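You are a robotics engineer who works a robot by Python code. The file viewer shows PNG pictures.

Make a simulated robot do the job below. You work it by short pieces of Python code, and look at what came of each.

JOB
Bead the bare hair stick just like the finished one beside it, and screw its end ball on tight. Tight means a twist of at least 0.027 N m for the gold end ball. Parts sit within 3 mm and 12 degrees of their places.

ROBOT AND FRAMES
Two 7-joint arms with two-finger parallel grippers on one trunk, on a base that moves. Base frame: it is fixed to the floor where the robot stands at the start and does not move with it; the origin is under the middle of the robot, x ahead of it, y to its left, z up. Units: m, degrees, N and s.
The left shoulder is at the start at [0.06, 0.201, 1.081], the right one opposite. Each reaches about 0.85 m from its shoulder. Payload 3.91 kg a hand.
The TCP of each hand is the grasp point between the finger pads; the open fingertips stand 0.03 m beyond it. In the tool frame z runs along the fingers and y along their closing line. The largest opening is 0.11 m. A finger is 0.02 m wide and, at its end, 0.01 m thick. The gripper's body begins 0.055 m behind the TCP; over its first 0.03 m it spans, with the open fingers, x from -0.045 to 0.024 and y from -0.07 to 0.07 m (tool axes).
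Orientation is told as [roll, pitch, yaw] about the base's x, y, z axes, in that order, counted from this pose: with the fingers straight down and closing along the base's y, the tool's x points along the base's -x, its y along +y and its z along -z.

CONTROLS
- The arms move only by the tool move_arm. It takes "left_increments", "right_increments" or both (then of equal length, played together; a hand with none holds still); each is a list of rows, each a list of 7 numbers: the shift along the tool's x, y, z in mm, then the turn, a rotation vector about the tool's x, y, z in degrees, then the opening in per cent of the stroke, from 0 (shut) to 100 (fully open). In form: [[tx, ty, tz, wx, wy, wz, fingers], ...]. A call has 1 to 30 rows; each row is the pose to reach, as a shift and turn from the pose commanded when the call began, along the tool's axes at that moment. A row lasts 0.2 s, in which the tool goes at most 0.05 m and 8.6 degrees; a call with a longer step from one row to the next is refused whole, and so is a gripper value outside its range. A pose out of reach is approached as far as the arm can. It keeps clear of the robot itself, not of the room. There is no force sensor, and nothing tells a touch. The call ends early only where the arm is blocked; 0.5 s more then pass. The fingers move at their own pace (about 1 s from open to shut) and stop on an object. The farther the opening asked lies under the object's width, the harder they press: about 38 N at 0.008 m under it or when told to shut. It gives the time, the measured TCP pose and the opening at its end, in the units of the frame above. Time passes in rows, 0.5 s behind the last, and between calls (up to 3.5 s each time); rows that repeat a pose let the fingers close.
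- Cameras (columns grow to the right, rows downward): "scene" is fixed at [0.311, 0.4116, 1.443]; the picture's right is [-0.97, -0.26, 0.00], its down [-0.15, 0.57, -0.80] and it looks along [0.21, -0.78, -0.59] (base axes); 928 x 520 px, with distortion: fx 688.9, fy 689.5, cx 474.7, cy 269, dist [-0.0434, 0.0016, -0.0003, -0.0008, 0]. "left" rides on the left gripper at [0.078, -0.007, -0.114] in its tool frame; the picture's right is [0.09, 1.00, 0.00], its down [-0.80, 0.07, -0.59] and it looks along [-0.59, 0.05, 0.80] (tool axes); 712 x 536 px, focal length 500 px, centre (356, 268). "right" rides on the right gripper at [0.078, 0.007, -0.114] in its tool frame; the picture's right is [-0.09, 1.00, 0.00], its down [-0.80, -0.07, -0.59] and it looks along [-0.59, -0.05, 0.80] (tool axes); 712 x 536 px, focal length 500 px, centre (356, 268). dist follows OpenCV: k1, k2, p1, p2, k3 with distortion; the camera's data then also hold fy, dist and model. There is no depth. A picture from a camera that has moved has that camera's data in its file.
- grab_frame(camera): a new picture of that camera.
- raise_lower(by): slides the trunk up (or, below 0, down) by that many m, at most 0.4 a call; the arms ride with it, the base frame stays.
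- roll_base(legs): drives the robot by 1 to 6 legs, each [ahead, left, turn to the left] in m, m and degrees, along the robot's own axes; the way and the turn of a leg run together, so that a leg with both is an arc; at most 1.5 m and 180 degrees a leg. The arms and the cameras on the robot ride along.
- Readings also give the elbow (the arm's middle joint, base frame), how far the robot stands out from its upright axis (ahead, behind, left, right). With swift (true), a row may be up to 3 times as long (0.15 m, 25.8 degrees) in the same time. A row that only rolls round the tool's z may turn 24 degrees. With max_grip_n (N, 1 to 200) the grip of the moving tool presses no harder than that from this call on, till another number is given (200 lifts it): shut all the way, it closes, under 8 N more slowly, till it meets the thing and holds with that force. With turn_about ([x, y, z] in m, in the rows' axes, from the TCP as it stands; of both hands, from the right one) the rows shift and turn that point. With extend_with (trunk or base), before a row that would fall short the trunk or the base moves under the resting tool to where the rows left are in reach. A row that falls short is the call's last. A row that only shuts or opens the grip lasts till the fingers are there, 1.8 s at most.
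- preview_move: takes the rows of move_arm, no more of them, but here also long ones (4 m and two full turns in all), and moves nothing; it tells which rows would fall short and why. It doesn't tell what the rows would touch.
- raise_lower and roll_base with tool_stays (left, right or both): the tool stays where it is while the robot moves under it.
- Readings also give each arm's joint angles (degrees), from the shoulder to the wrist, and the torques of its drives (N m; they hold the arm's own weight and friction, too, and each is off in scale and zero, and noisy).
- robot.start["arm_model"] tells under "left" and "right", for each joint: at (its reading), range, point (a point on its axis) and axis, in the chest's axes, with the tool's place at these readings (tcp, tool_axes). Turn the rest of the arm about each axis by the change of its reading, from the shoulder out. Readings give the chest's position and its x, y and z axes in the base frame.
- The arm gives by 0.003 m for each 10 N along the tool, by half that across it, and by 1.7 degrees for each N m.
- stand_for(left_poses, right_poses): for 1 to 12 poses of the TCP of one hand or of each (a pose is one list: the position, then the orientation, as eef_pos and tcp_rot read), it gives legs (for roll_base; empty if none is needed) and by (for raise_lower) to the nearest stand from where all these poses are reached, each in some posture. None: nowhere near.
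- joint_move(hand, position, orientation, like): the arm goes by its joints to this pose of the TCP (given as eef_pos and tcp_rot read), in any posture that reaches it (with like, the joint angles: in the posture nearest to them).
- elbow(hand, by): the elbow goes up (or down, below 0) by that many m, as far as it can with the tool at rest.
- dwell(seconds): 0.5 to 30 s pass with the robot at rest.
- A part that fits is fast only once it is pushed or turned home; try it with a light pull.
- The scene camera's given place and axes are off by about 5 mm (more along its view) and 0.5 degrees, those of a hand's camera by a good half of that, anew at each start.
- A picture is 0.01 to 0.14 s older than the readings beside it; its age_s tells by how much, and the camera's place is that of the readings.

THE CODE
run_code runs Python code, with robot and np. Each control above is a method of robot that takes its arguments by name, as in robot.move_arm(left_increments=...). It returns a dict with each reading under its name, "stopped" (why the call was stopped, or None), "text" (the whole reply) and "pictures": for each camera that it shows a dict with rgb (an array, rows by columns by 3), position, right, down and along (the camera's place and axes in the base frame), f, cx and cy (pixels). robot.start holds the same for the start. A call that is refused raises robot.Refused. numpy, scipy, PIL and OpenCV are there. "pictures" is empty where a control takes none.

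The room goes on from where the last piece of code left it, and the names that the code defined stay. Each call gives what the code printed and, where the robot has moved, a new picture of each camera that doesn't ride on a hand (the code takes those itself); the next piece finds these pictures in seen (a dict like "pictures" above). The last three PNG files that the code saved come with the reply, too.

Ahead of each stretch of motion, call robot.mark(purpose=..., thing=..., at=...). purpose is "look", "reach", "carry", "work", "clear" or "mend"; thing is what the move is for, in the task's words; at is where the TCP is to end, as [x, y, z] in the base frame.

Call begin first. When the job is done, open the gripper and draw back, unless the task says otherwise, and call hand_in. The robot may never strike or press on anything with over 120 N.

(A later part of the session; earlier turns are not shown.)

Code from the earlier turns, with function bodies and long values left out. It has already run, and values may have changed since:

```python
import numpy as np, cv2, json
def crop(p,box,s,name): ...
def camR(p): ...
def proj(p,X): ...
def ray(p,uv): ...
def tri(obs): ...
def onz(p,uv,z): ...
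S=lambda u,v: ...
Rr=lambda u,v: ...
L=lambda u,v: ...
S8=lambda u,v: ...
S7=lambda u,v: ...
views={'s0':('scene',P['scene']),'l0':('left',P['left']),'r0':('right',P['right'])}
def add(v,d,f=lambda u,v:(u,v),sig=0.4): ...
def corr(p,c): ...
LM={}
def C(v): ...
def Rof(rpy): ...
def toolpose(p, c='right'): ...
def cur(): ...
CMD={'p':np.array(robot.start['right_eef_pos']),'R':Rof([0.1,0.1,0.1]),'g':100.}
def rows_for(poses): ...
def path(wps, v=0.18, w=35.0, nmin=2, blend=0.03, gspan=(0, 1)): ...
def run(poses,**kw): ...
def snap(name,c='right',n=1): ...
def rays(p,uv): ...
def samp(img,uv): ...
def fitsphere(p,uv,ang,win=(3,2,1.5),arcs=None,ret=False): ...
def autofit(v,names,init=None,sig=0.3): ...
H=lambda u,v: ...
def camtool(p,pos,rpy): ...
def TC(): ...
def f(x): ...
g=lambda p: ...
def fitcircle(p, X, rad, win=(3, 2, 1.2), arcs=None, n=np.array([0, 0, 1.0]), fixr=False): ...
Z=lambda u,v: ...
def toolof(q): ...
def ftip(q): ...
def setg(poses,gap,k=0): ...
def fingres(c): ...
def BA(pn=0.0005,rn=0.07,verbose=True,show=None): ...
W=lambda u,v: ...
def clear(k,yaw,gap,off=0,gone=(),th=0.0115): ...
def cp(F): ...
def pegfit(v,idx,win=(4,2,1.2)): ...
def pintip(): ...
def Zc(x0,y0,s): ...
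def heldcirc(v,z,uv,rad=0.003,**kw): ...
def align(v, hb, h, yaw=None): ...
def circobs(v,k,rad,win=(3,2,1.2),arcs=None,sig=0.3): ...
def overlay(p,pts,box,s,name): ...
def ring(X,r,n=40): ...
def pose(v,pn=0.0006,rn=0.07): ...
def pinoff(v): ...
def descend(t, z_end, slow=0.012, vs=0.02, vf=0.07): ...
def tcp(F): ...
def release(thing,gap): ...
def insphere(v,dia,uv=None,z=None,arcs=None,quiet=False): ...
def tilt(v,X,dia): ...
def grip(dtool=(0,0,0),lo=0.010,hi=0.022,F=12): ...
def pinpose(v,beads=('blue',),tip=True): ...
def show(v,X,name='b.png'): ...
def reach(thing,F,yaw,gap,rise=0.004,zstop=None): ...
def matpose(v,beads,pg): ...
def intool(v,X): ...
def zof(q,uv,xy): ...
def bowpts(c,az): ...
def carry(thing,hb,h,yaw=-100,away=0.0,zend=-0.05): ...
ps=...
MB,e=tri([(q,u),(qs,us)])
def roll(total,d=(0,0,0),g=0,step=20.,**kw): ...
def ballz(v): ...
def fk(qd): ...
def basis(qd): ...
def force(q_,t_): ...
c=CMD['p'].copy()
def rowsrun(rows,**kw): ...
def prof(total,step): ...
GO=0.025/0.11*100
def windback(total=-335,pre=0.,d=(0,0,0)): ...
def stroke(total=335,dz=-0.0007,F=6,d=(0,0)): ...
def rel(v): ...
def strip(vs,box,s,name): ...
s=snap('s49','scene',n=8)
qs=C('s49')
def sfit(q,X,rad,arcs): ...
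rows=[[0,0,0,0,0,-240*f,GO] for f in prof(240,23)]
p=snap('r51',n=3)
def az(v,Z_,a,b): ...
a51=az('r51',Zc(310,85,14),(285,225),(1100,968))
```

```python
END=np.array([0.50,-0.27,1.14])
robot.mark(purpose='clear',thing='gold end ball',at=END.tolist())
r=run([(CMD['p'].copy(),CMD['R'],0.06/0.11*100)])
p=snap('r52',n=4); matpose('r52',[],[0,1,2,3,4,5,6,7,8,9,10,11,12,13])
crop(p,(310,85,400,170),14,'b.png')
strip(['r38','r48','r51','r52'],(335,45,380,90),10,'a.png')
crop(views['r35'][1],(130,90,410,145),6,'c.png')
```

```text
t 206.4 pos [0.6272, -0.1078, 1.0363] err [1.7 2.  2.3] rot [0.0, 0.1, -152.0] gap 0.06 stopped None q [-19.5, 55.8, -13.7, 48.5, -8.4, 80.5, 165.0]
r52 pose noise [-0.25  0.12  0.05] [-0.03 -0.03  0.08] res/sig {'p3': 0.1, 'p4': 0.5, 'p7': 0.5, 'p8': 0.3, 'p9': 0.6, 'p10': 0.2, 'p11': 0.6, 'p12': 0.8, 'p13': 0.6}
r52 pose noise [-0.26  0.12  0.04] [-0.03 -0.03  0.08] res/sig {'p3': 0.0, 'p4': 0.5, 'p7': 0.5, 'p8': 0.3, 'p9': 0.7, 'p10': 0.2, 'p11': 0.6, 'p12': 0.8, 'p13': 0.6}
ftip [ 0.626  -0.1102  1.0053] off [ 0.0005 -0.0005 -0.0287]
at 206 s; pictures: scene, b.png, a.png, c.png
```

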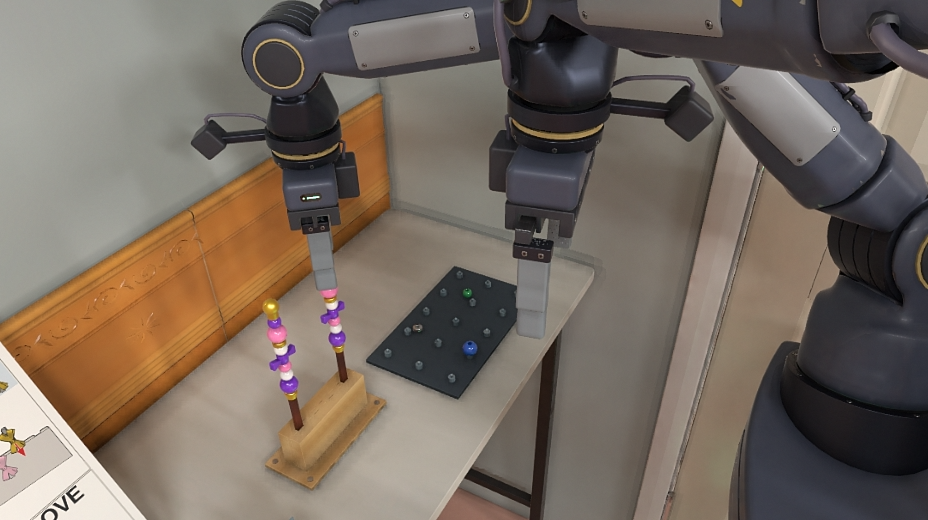

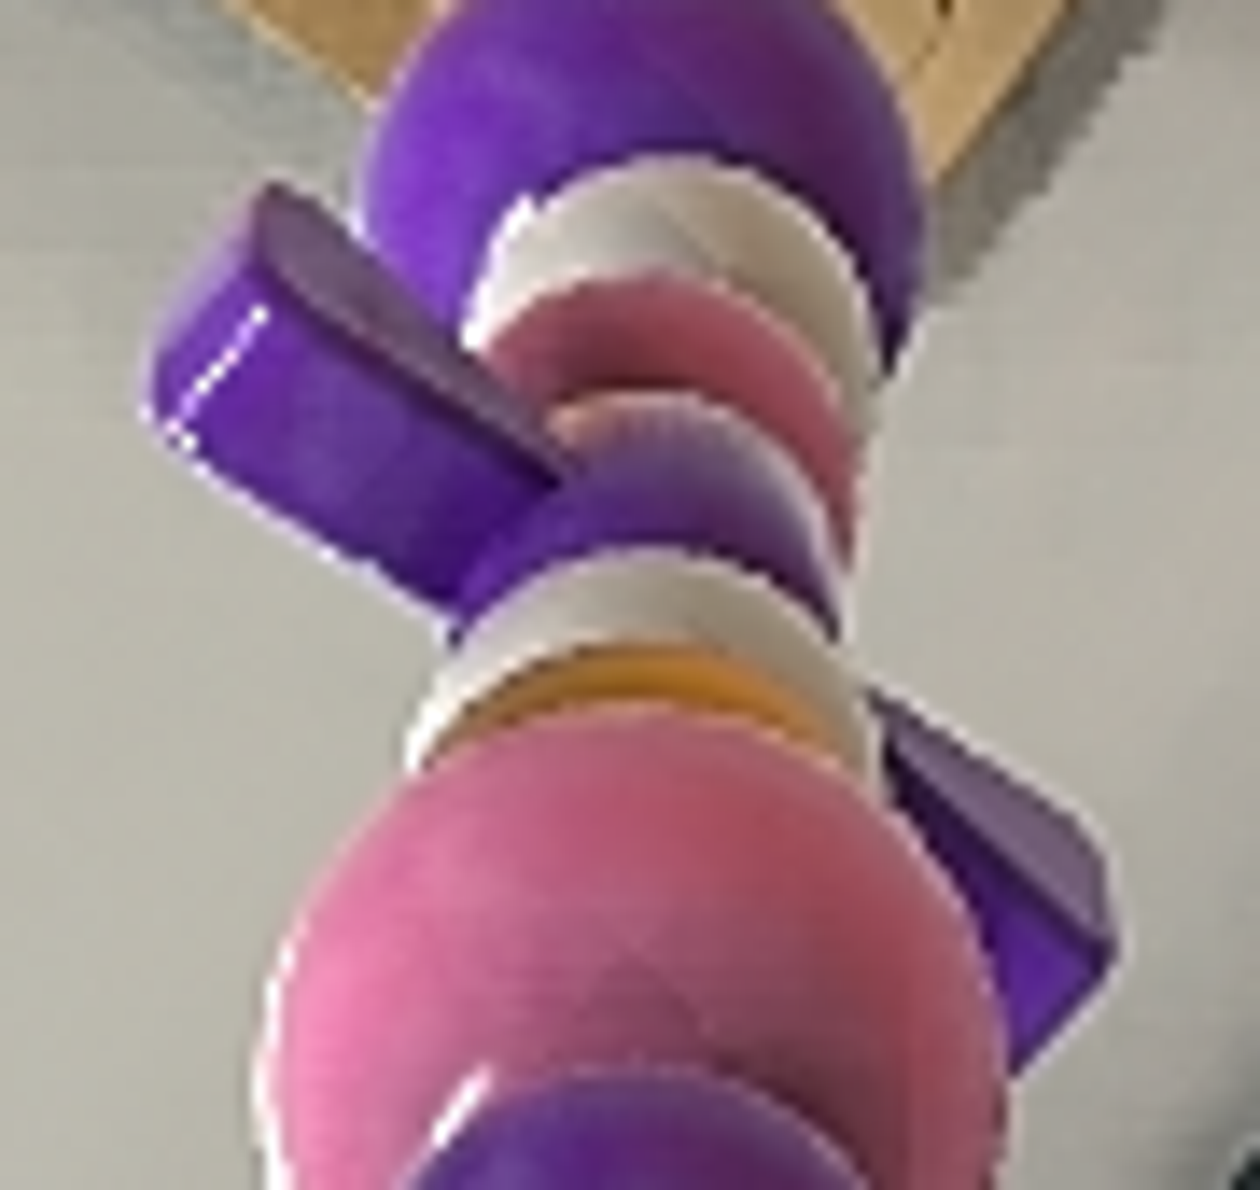

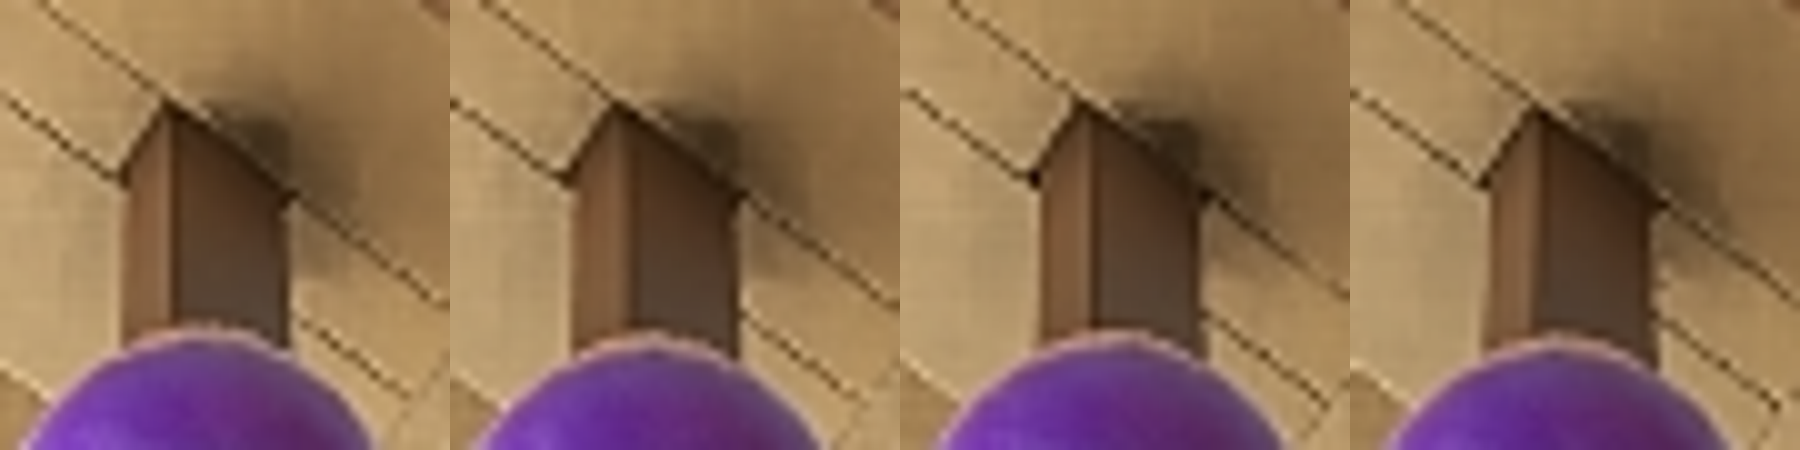

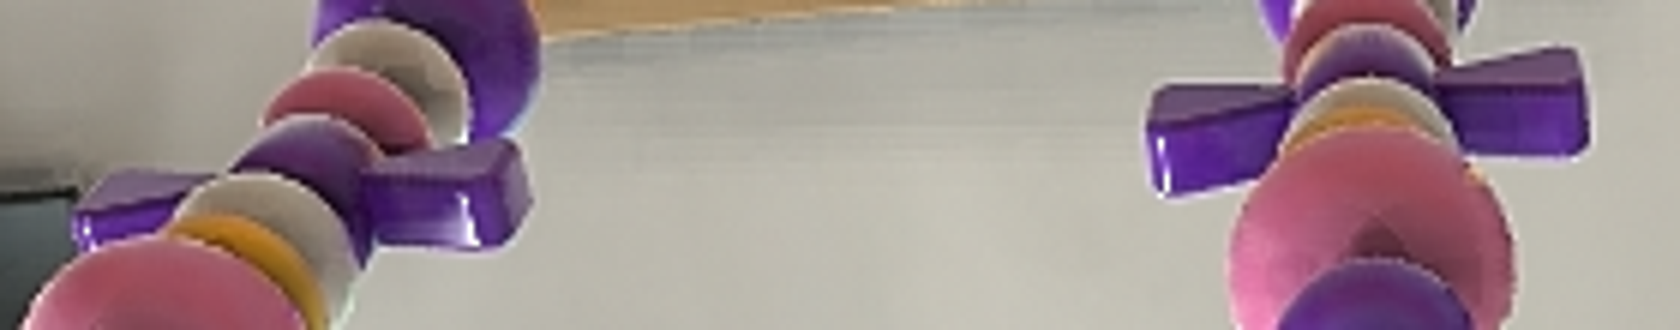

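```python
a52=az('r52',Zc(310,85,14),(253,255),(1110,945)); print('ours',a52,'model',az('r35',Zc(130,90,6),(78,214),(490,172)))
assert abs(a52[0]-77.2)<7
c=CMD['p'].copy()
ps=path([(c+[0,0,0.05],-148,0.06),(np.array([0.585,-0.165,1.125]),-125,0.06),(END,-80,0.06)],v=0.15,w=38,blend=0.025)
r=run(ps)
s=snap('s53','scene',n=8); crop(s,(250,245,370,440),7,'a.png'); crop(s,(240,240,560,500),4,'b.png')
qs=C('s53')
for nm,xy,q in(('ours',LM['tip'][:2],qs),('model',MB[:2],qs)):
    for k,z,rad,arcs in(('ball',1.0113,.008,[(130,400)]),('purple',.9908,.007,[(320,220)]),('pink',.9758,.01,[(310,60),(120,220)]),('big',.904,.01,[(320,50),(110,210)])):
        u,m,fr=sfit(q,np.r_[xy,z],rad,arcs); print(nm,k,zof(q,u,xy))
```

```text
ours (np.float64(73.1127122046868), np.float64(0.03325460583138697)) model (np.float64(78.17135382765876), np.float64(0.032840489257819565))
t 210.5 pos [0.5, -0.2699, 1.1419] err [0.  0.1 1.9] rot [0.2, 0.0, -80.1] gap 0.06 stopped None q [-6.0, 22.4, -3.3, 74.9, -18.9, 83.9, 85.2]
ours ball (np.float64(1.0113764215463037), array([0.5, 0.3]))
ours purple (np.float64(0.9885141317682895), array([0.5, 0.3]))
ours pink (np.float64(0.9742605590704505), array([0.6, 0.4]))
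ours big (np.float64(0.9024131438322548), array([0.1, 0.1]))
model ball (np.float64(1.0112792184571222), array([0.1, 0. ]))
model purple (np.float64(0.9910409286786386), array([0., 0.]))
model pink (np.float64(0.9754656858873647), array([-0.2, -0.1]))
model big (np.float64(0.903901872952072), array([0., 0.]))
at 210 s; pictures: scene, a.png, b.png
```

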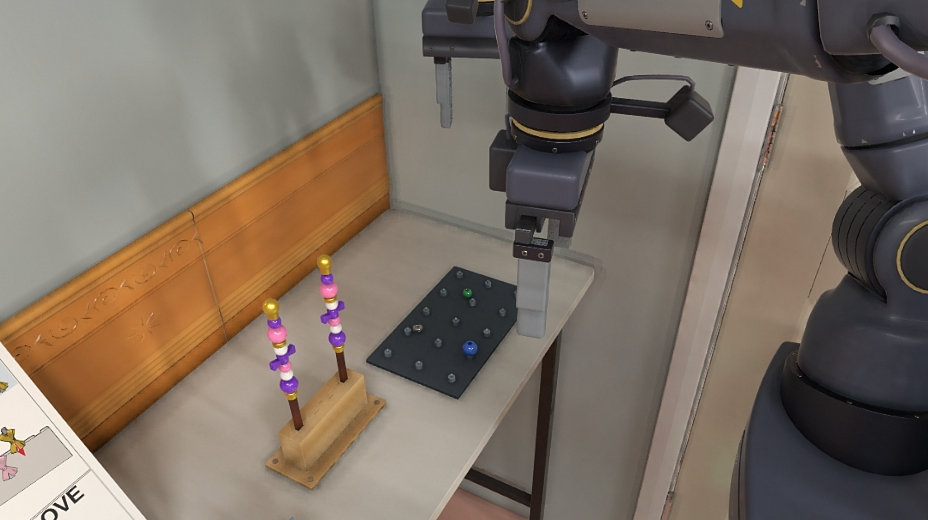

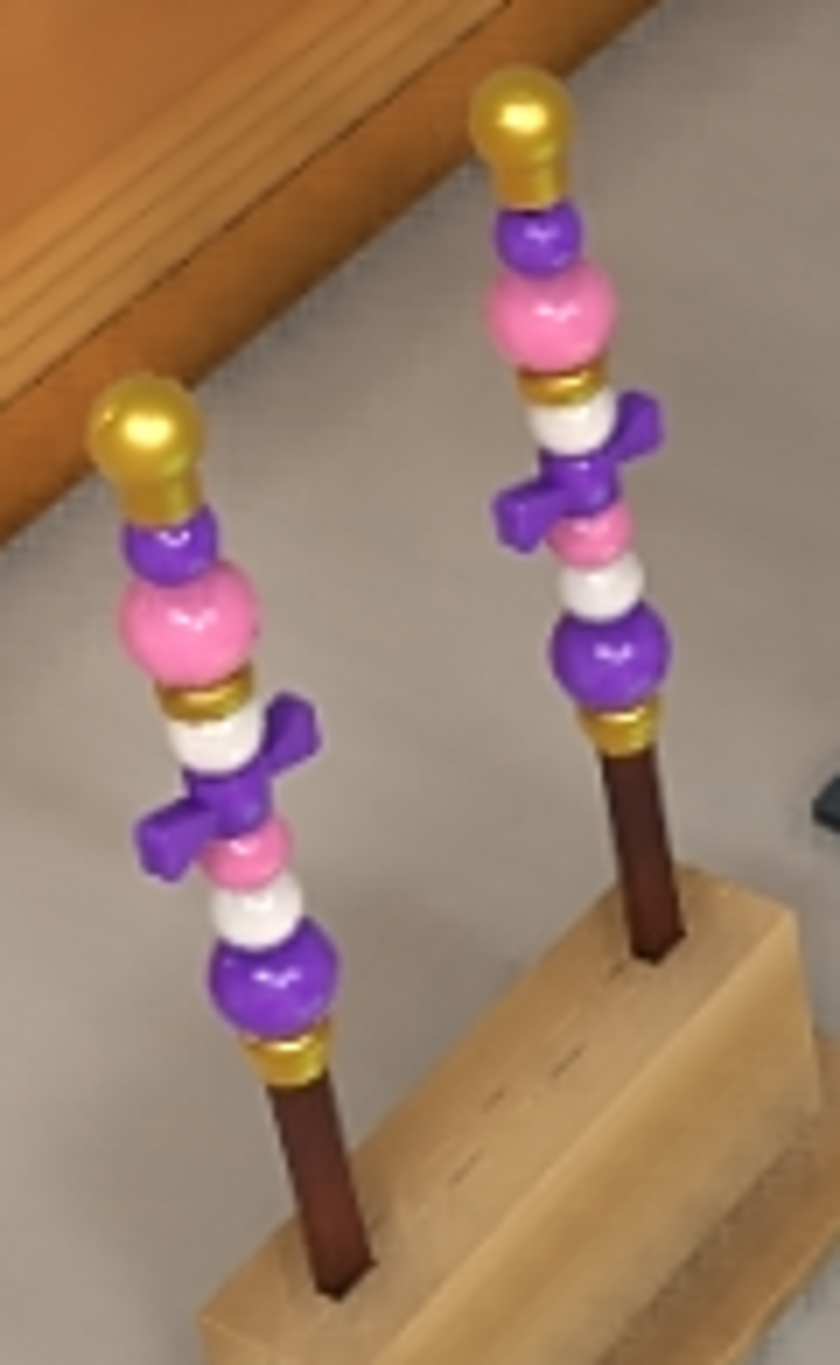

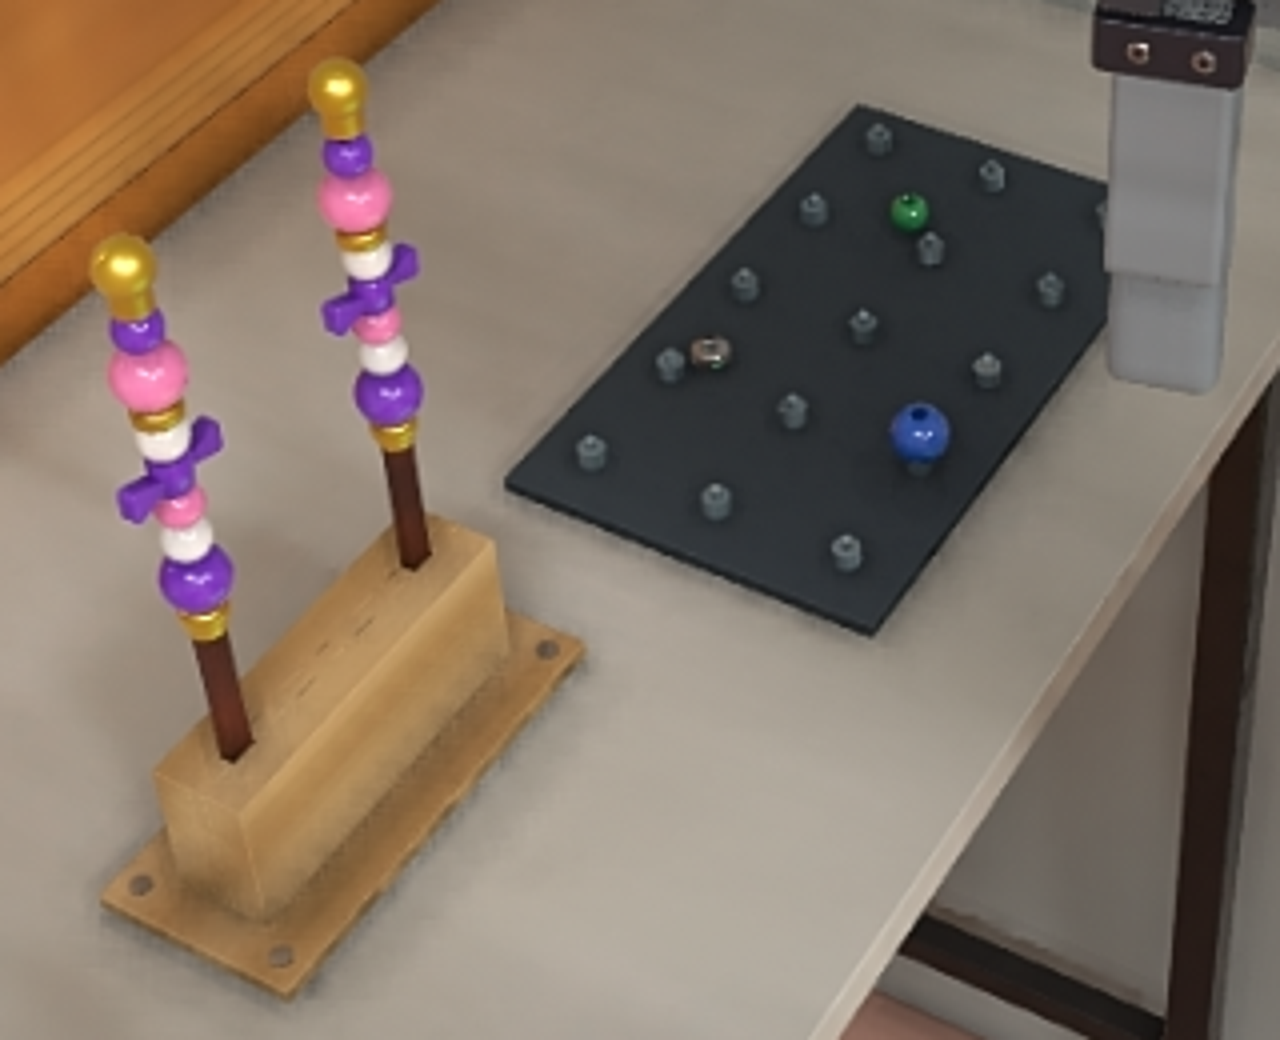

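```python
def cen(v,X,rad,arcs):
    q=C(v); u,a_,m,fr=fitsphere(q,proj(q,X),np.arcsin(rad/np.linalg.norm(X-q['position'])),win=(3,2,1.5),arcs=arcs); return q,u
out={}
for k,z,rad,arcs in(('ball',1.011,.008,[(320,220)]),('purple',.9905,.007,[(170,370)]),('pink',.9755,.01,[(150,390)]),('big',.904,.01,[(170,370)])):
    X,e=tri([cen(v,np.r_[LM['tip'][:2],z],rad,arcs) for v in('r47','r49','r50','r52')]+[(qs,sfit(qs,np.r_[LM['tip'][:2],z],rad,{'ball':[(130,400)],'purple':[(320,220)],'pink':[(310,60),(120,220)],'big':[(320,50),(110,210)]}[k])[0])]); print('ours',k,X,np.abs(e).max())
for k,z,rad,arcs in(('ball',1.0113,.008,[(10,250)]),('purple',.991,.007,[(230,400)]),('pink',.9758,.01,[(200,420)]),('big',.904,.01,[(220,400)])):
    X,e=tri([cen(v,np.r_[MB[:2],z],rad,arcs) for v in('r35','r41','r47','r50')]+[(qs,sfit(qs,np.r_[MB[:2],z],rad,{'ball':[(130,400)],'purple':[(320,220)],'pink':[(310,60),(120,220)],'big':[(320,50),(110,210)]}[k])[0])]); print('model',k,X,np.abs(e).max())
```

```text
ours ball [ 0.6255 -0.1099  1.0115] 2.0
ours purple [ 0.6252 -0.1095  0.9896] 1.6
ours pink [ 0.6253 -0.1095  0.9748] 1.1
ours big [ 0.625  -0.1096  0.9031] 0.5
model ball [ 0.6439 -0.0279  1.0113] 1.0
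model purple [ 0.644 -0.028  0.991] 1.3
model pink [ 0.6438 -0.0276  0.9757] 0.9
model big [ 0.6439 -0.0279  0.9039] 0.6
at 210 s; pictures: none, as the robot has not moved
```

Request:
hand_in()

```text
Handed in.
```

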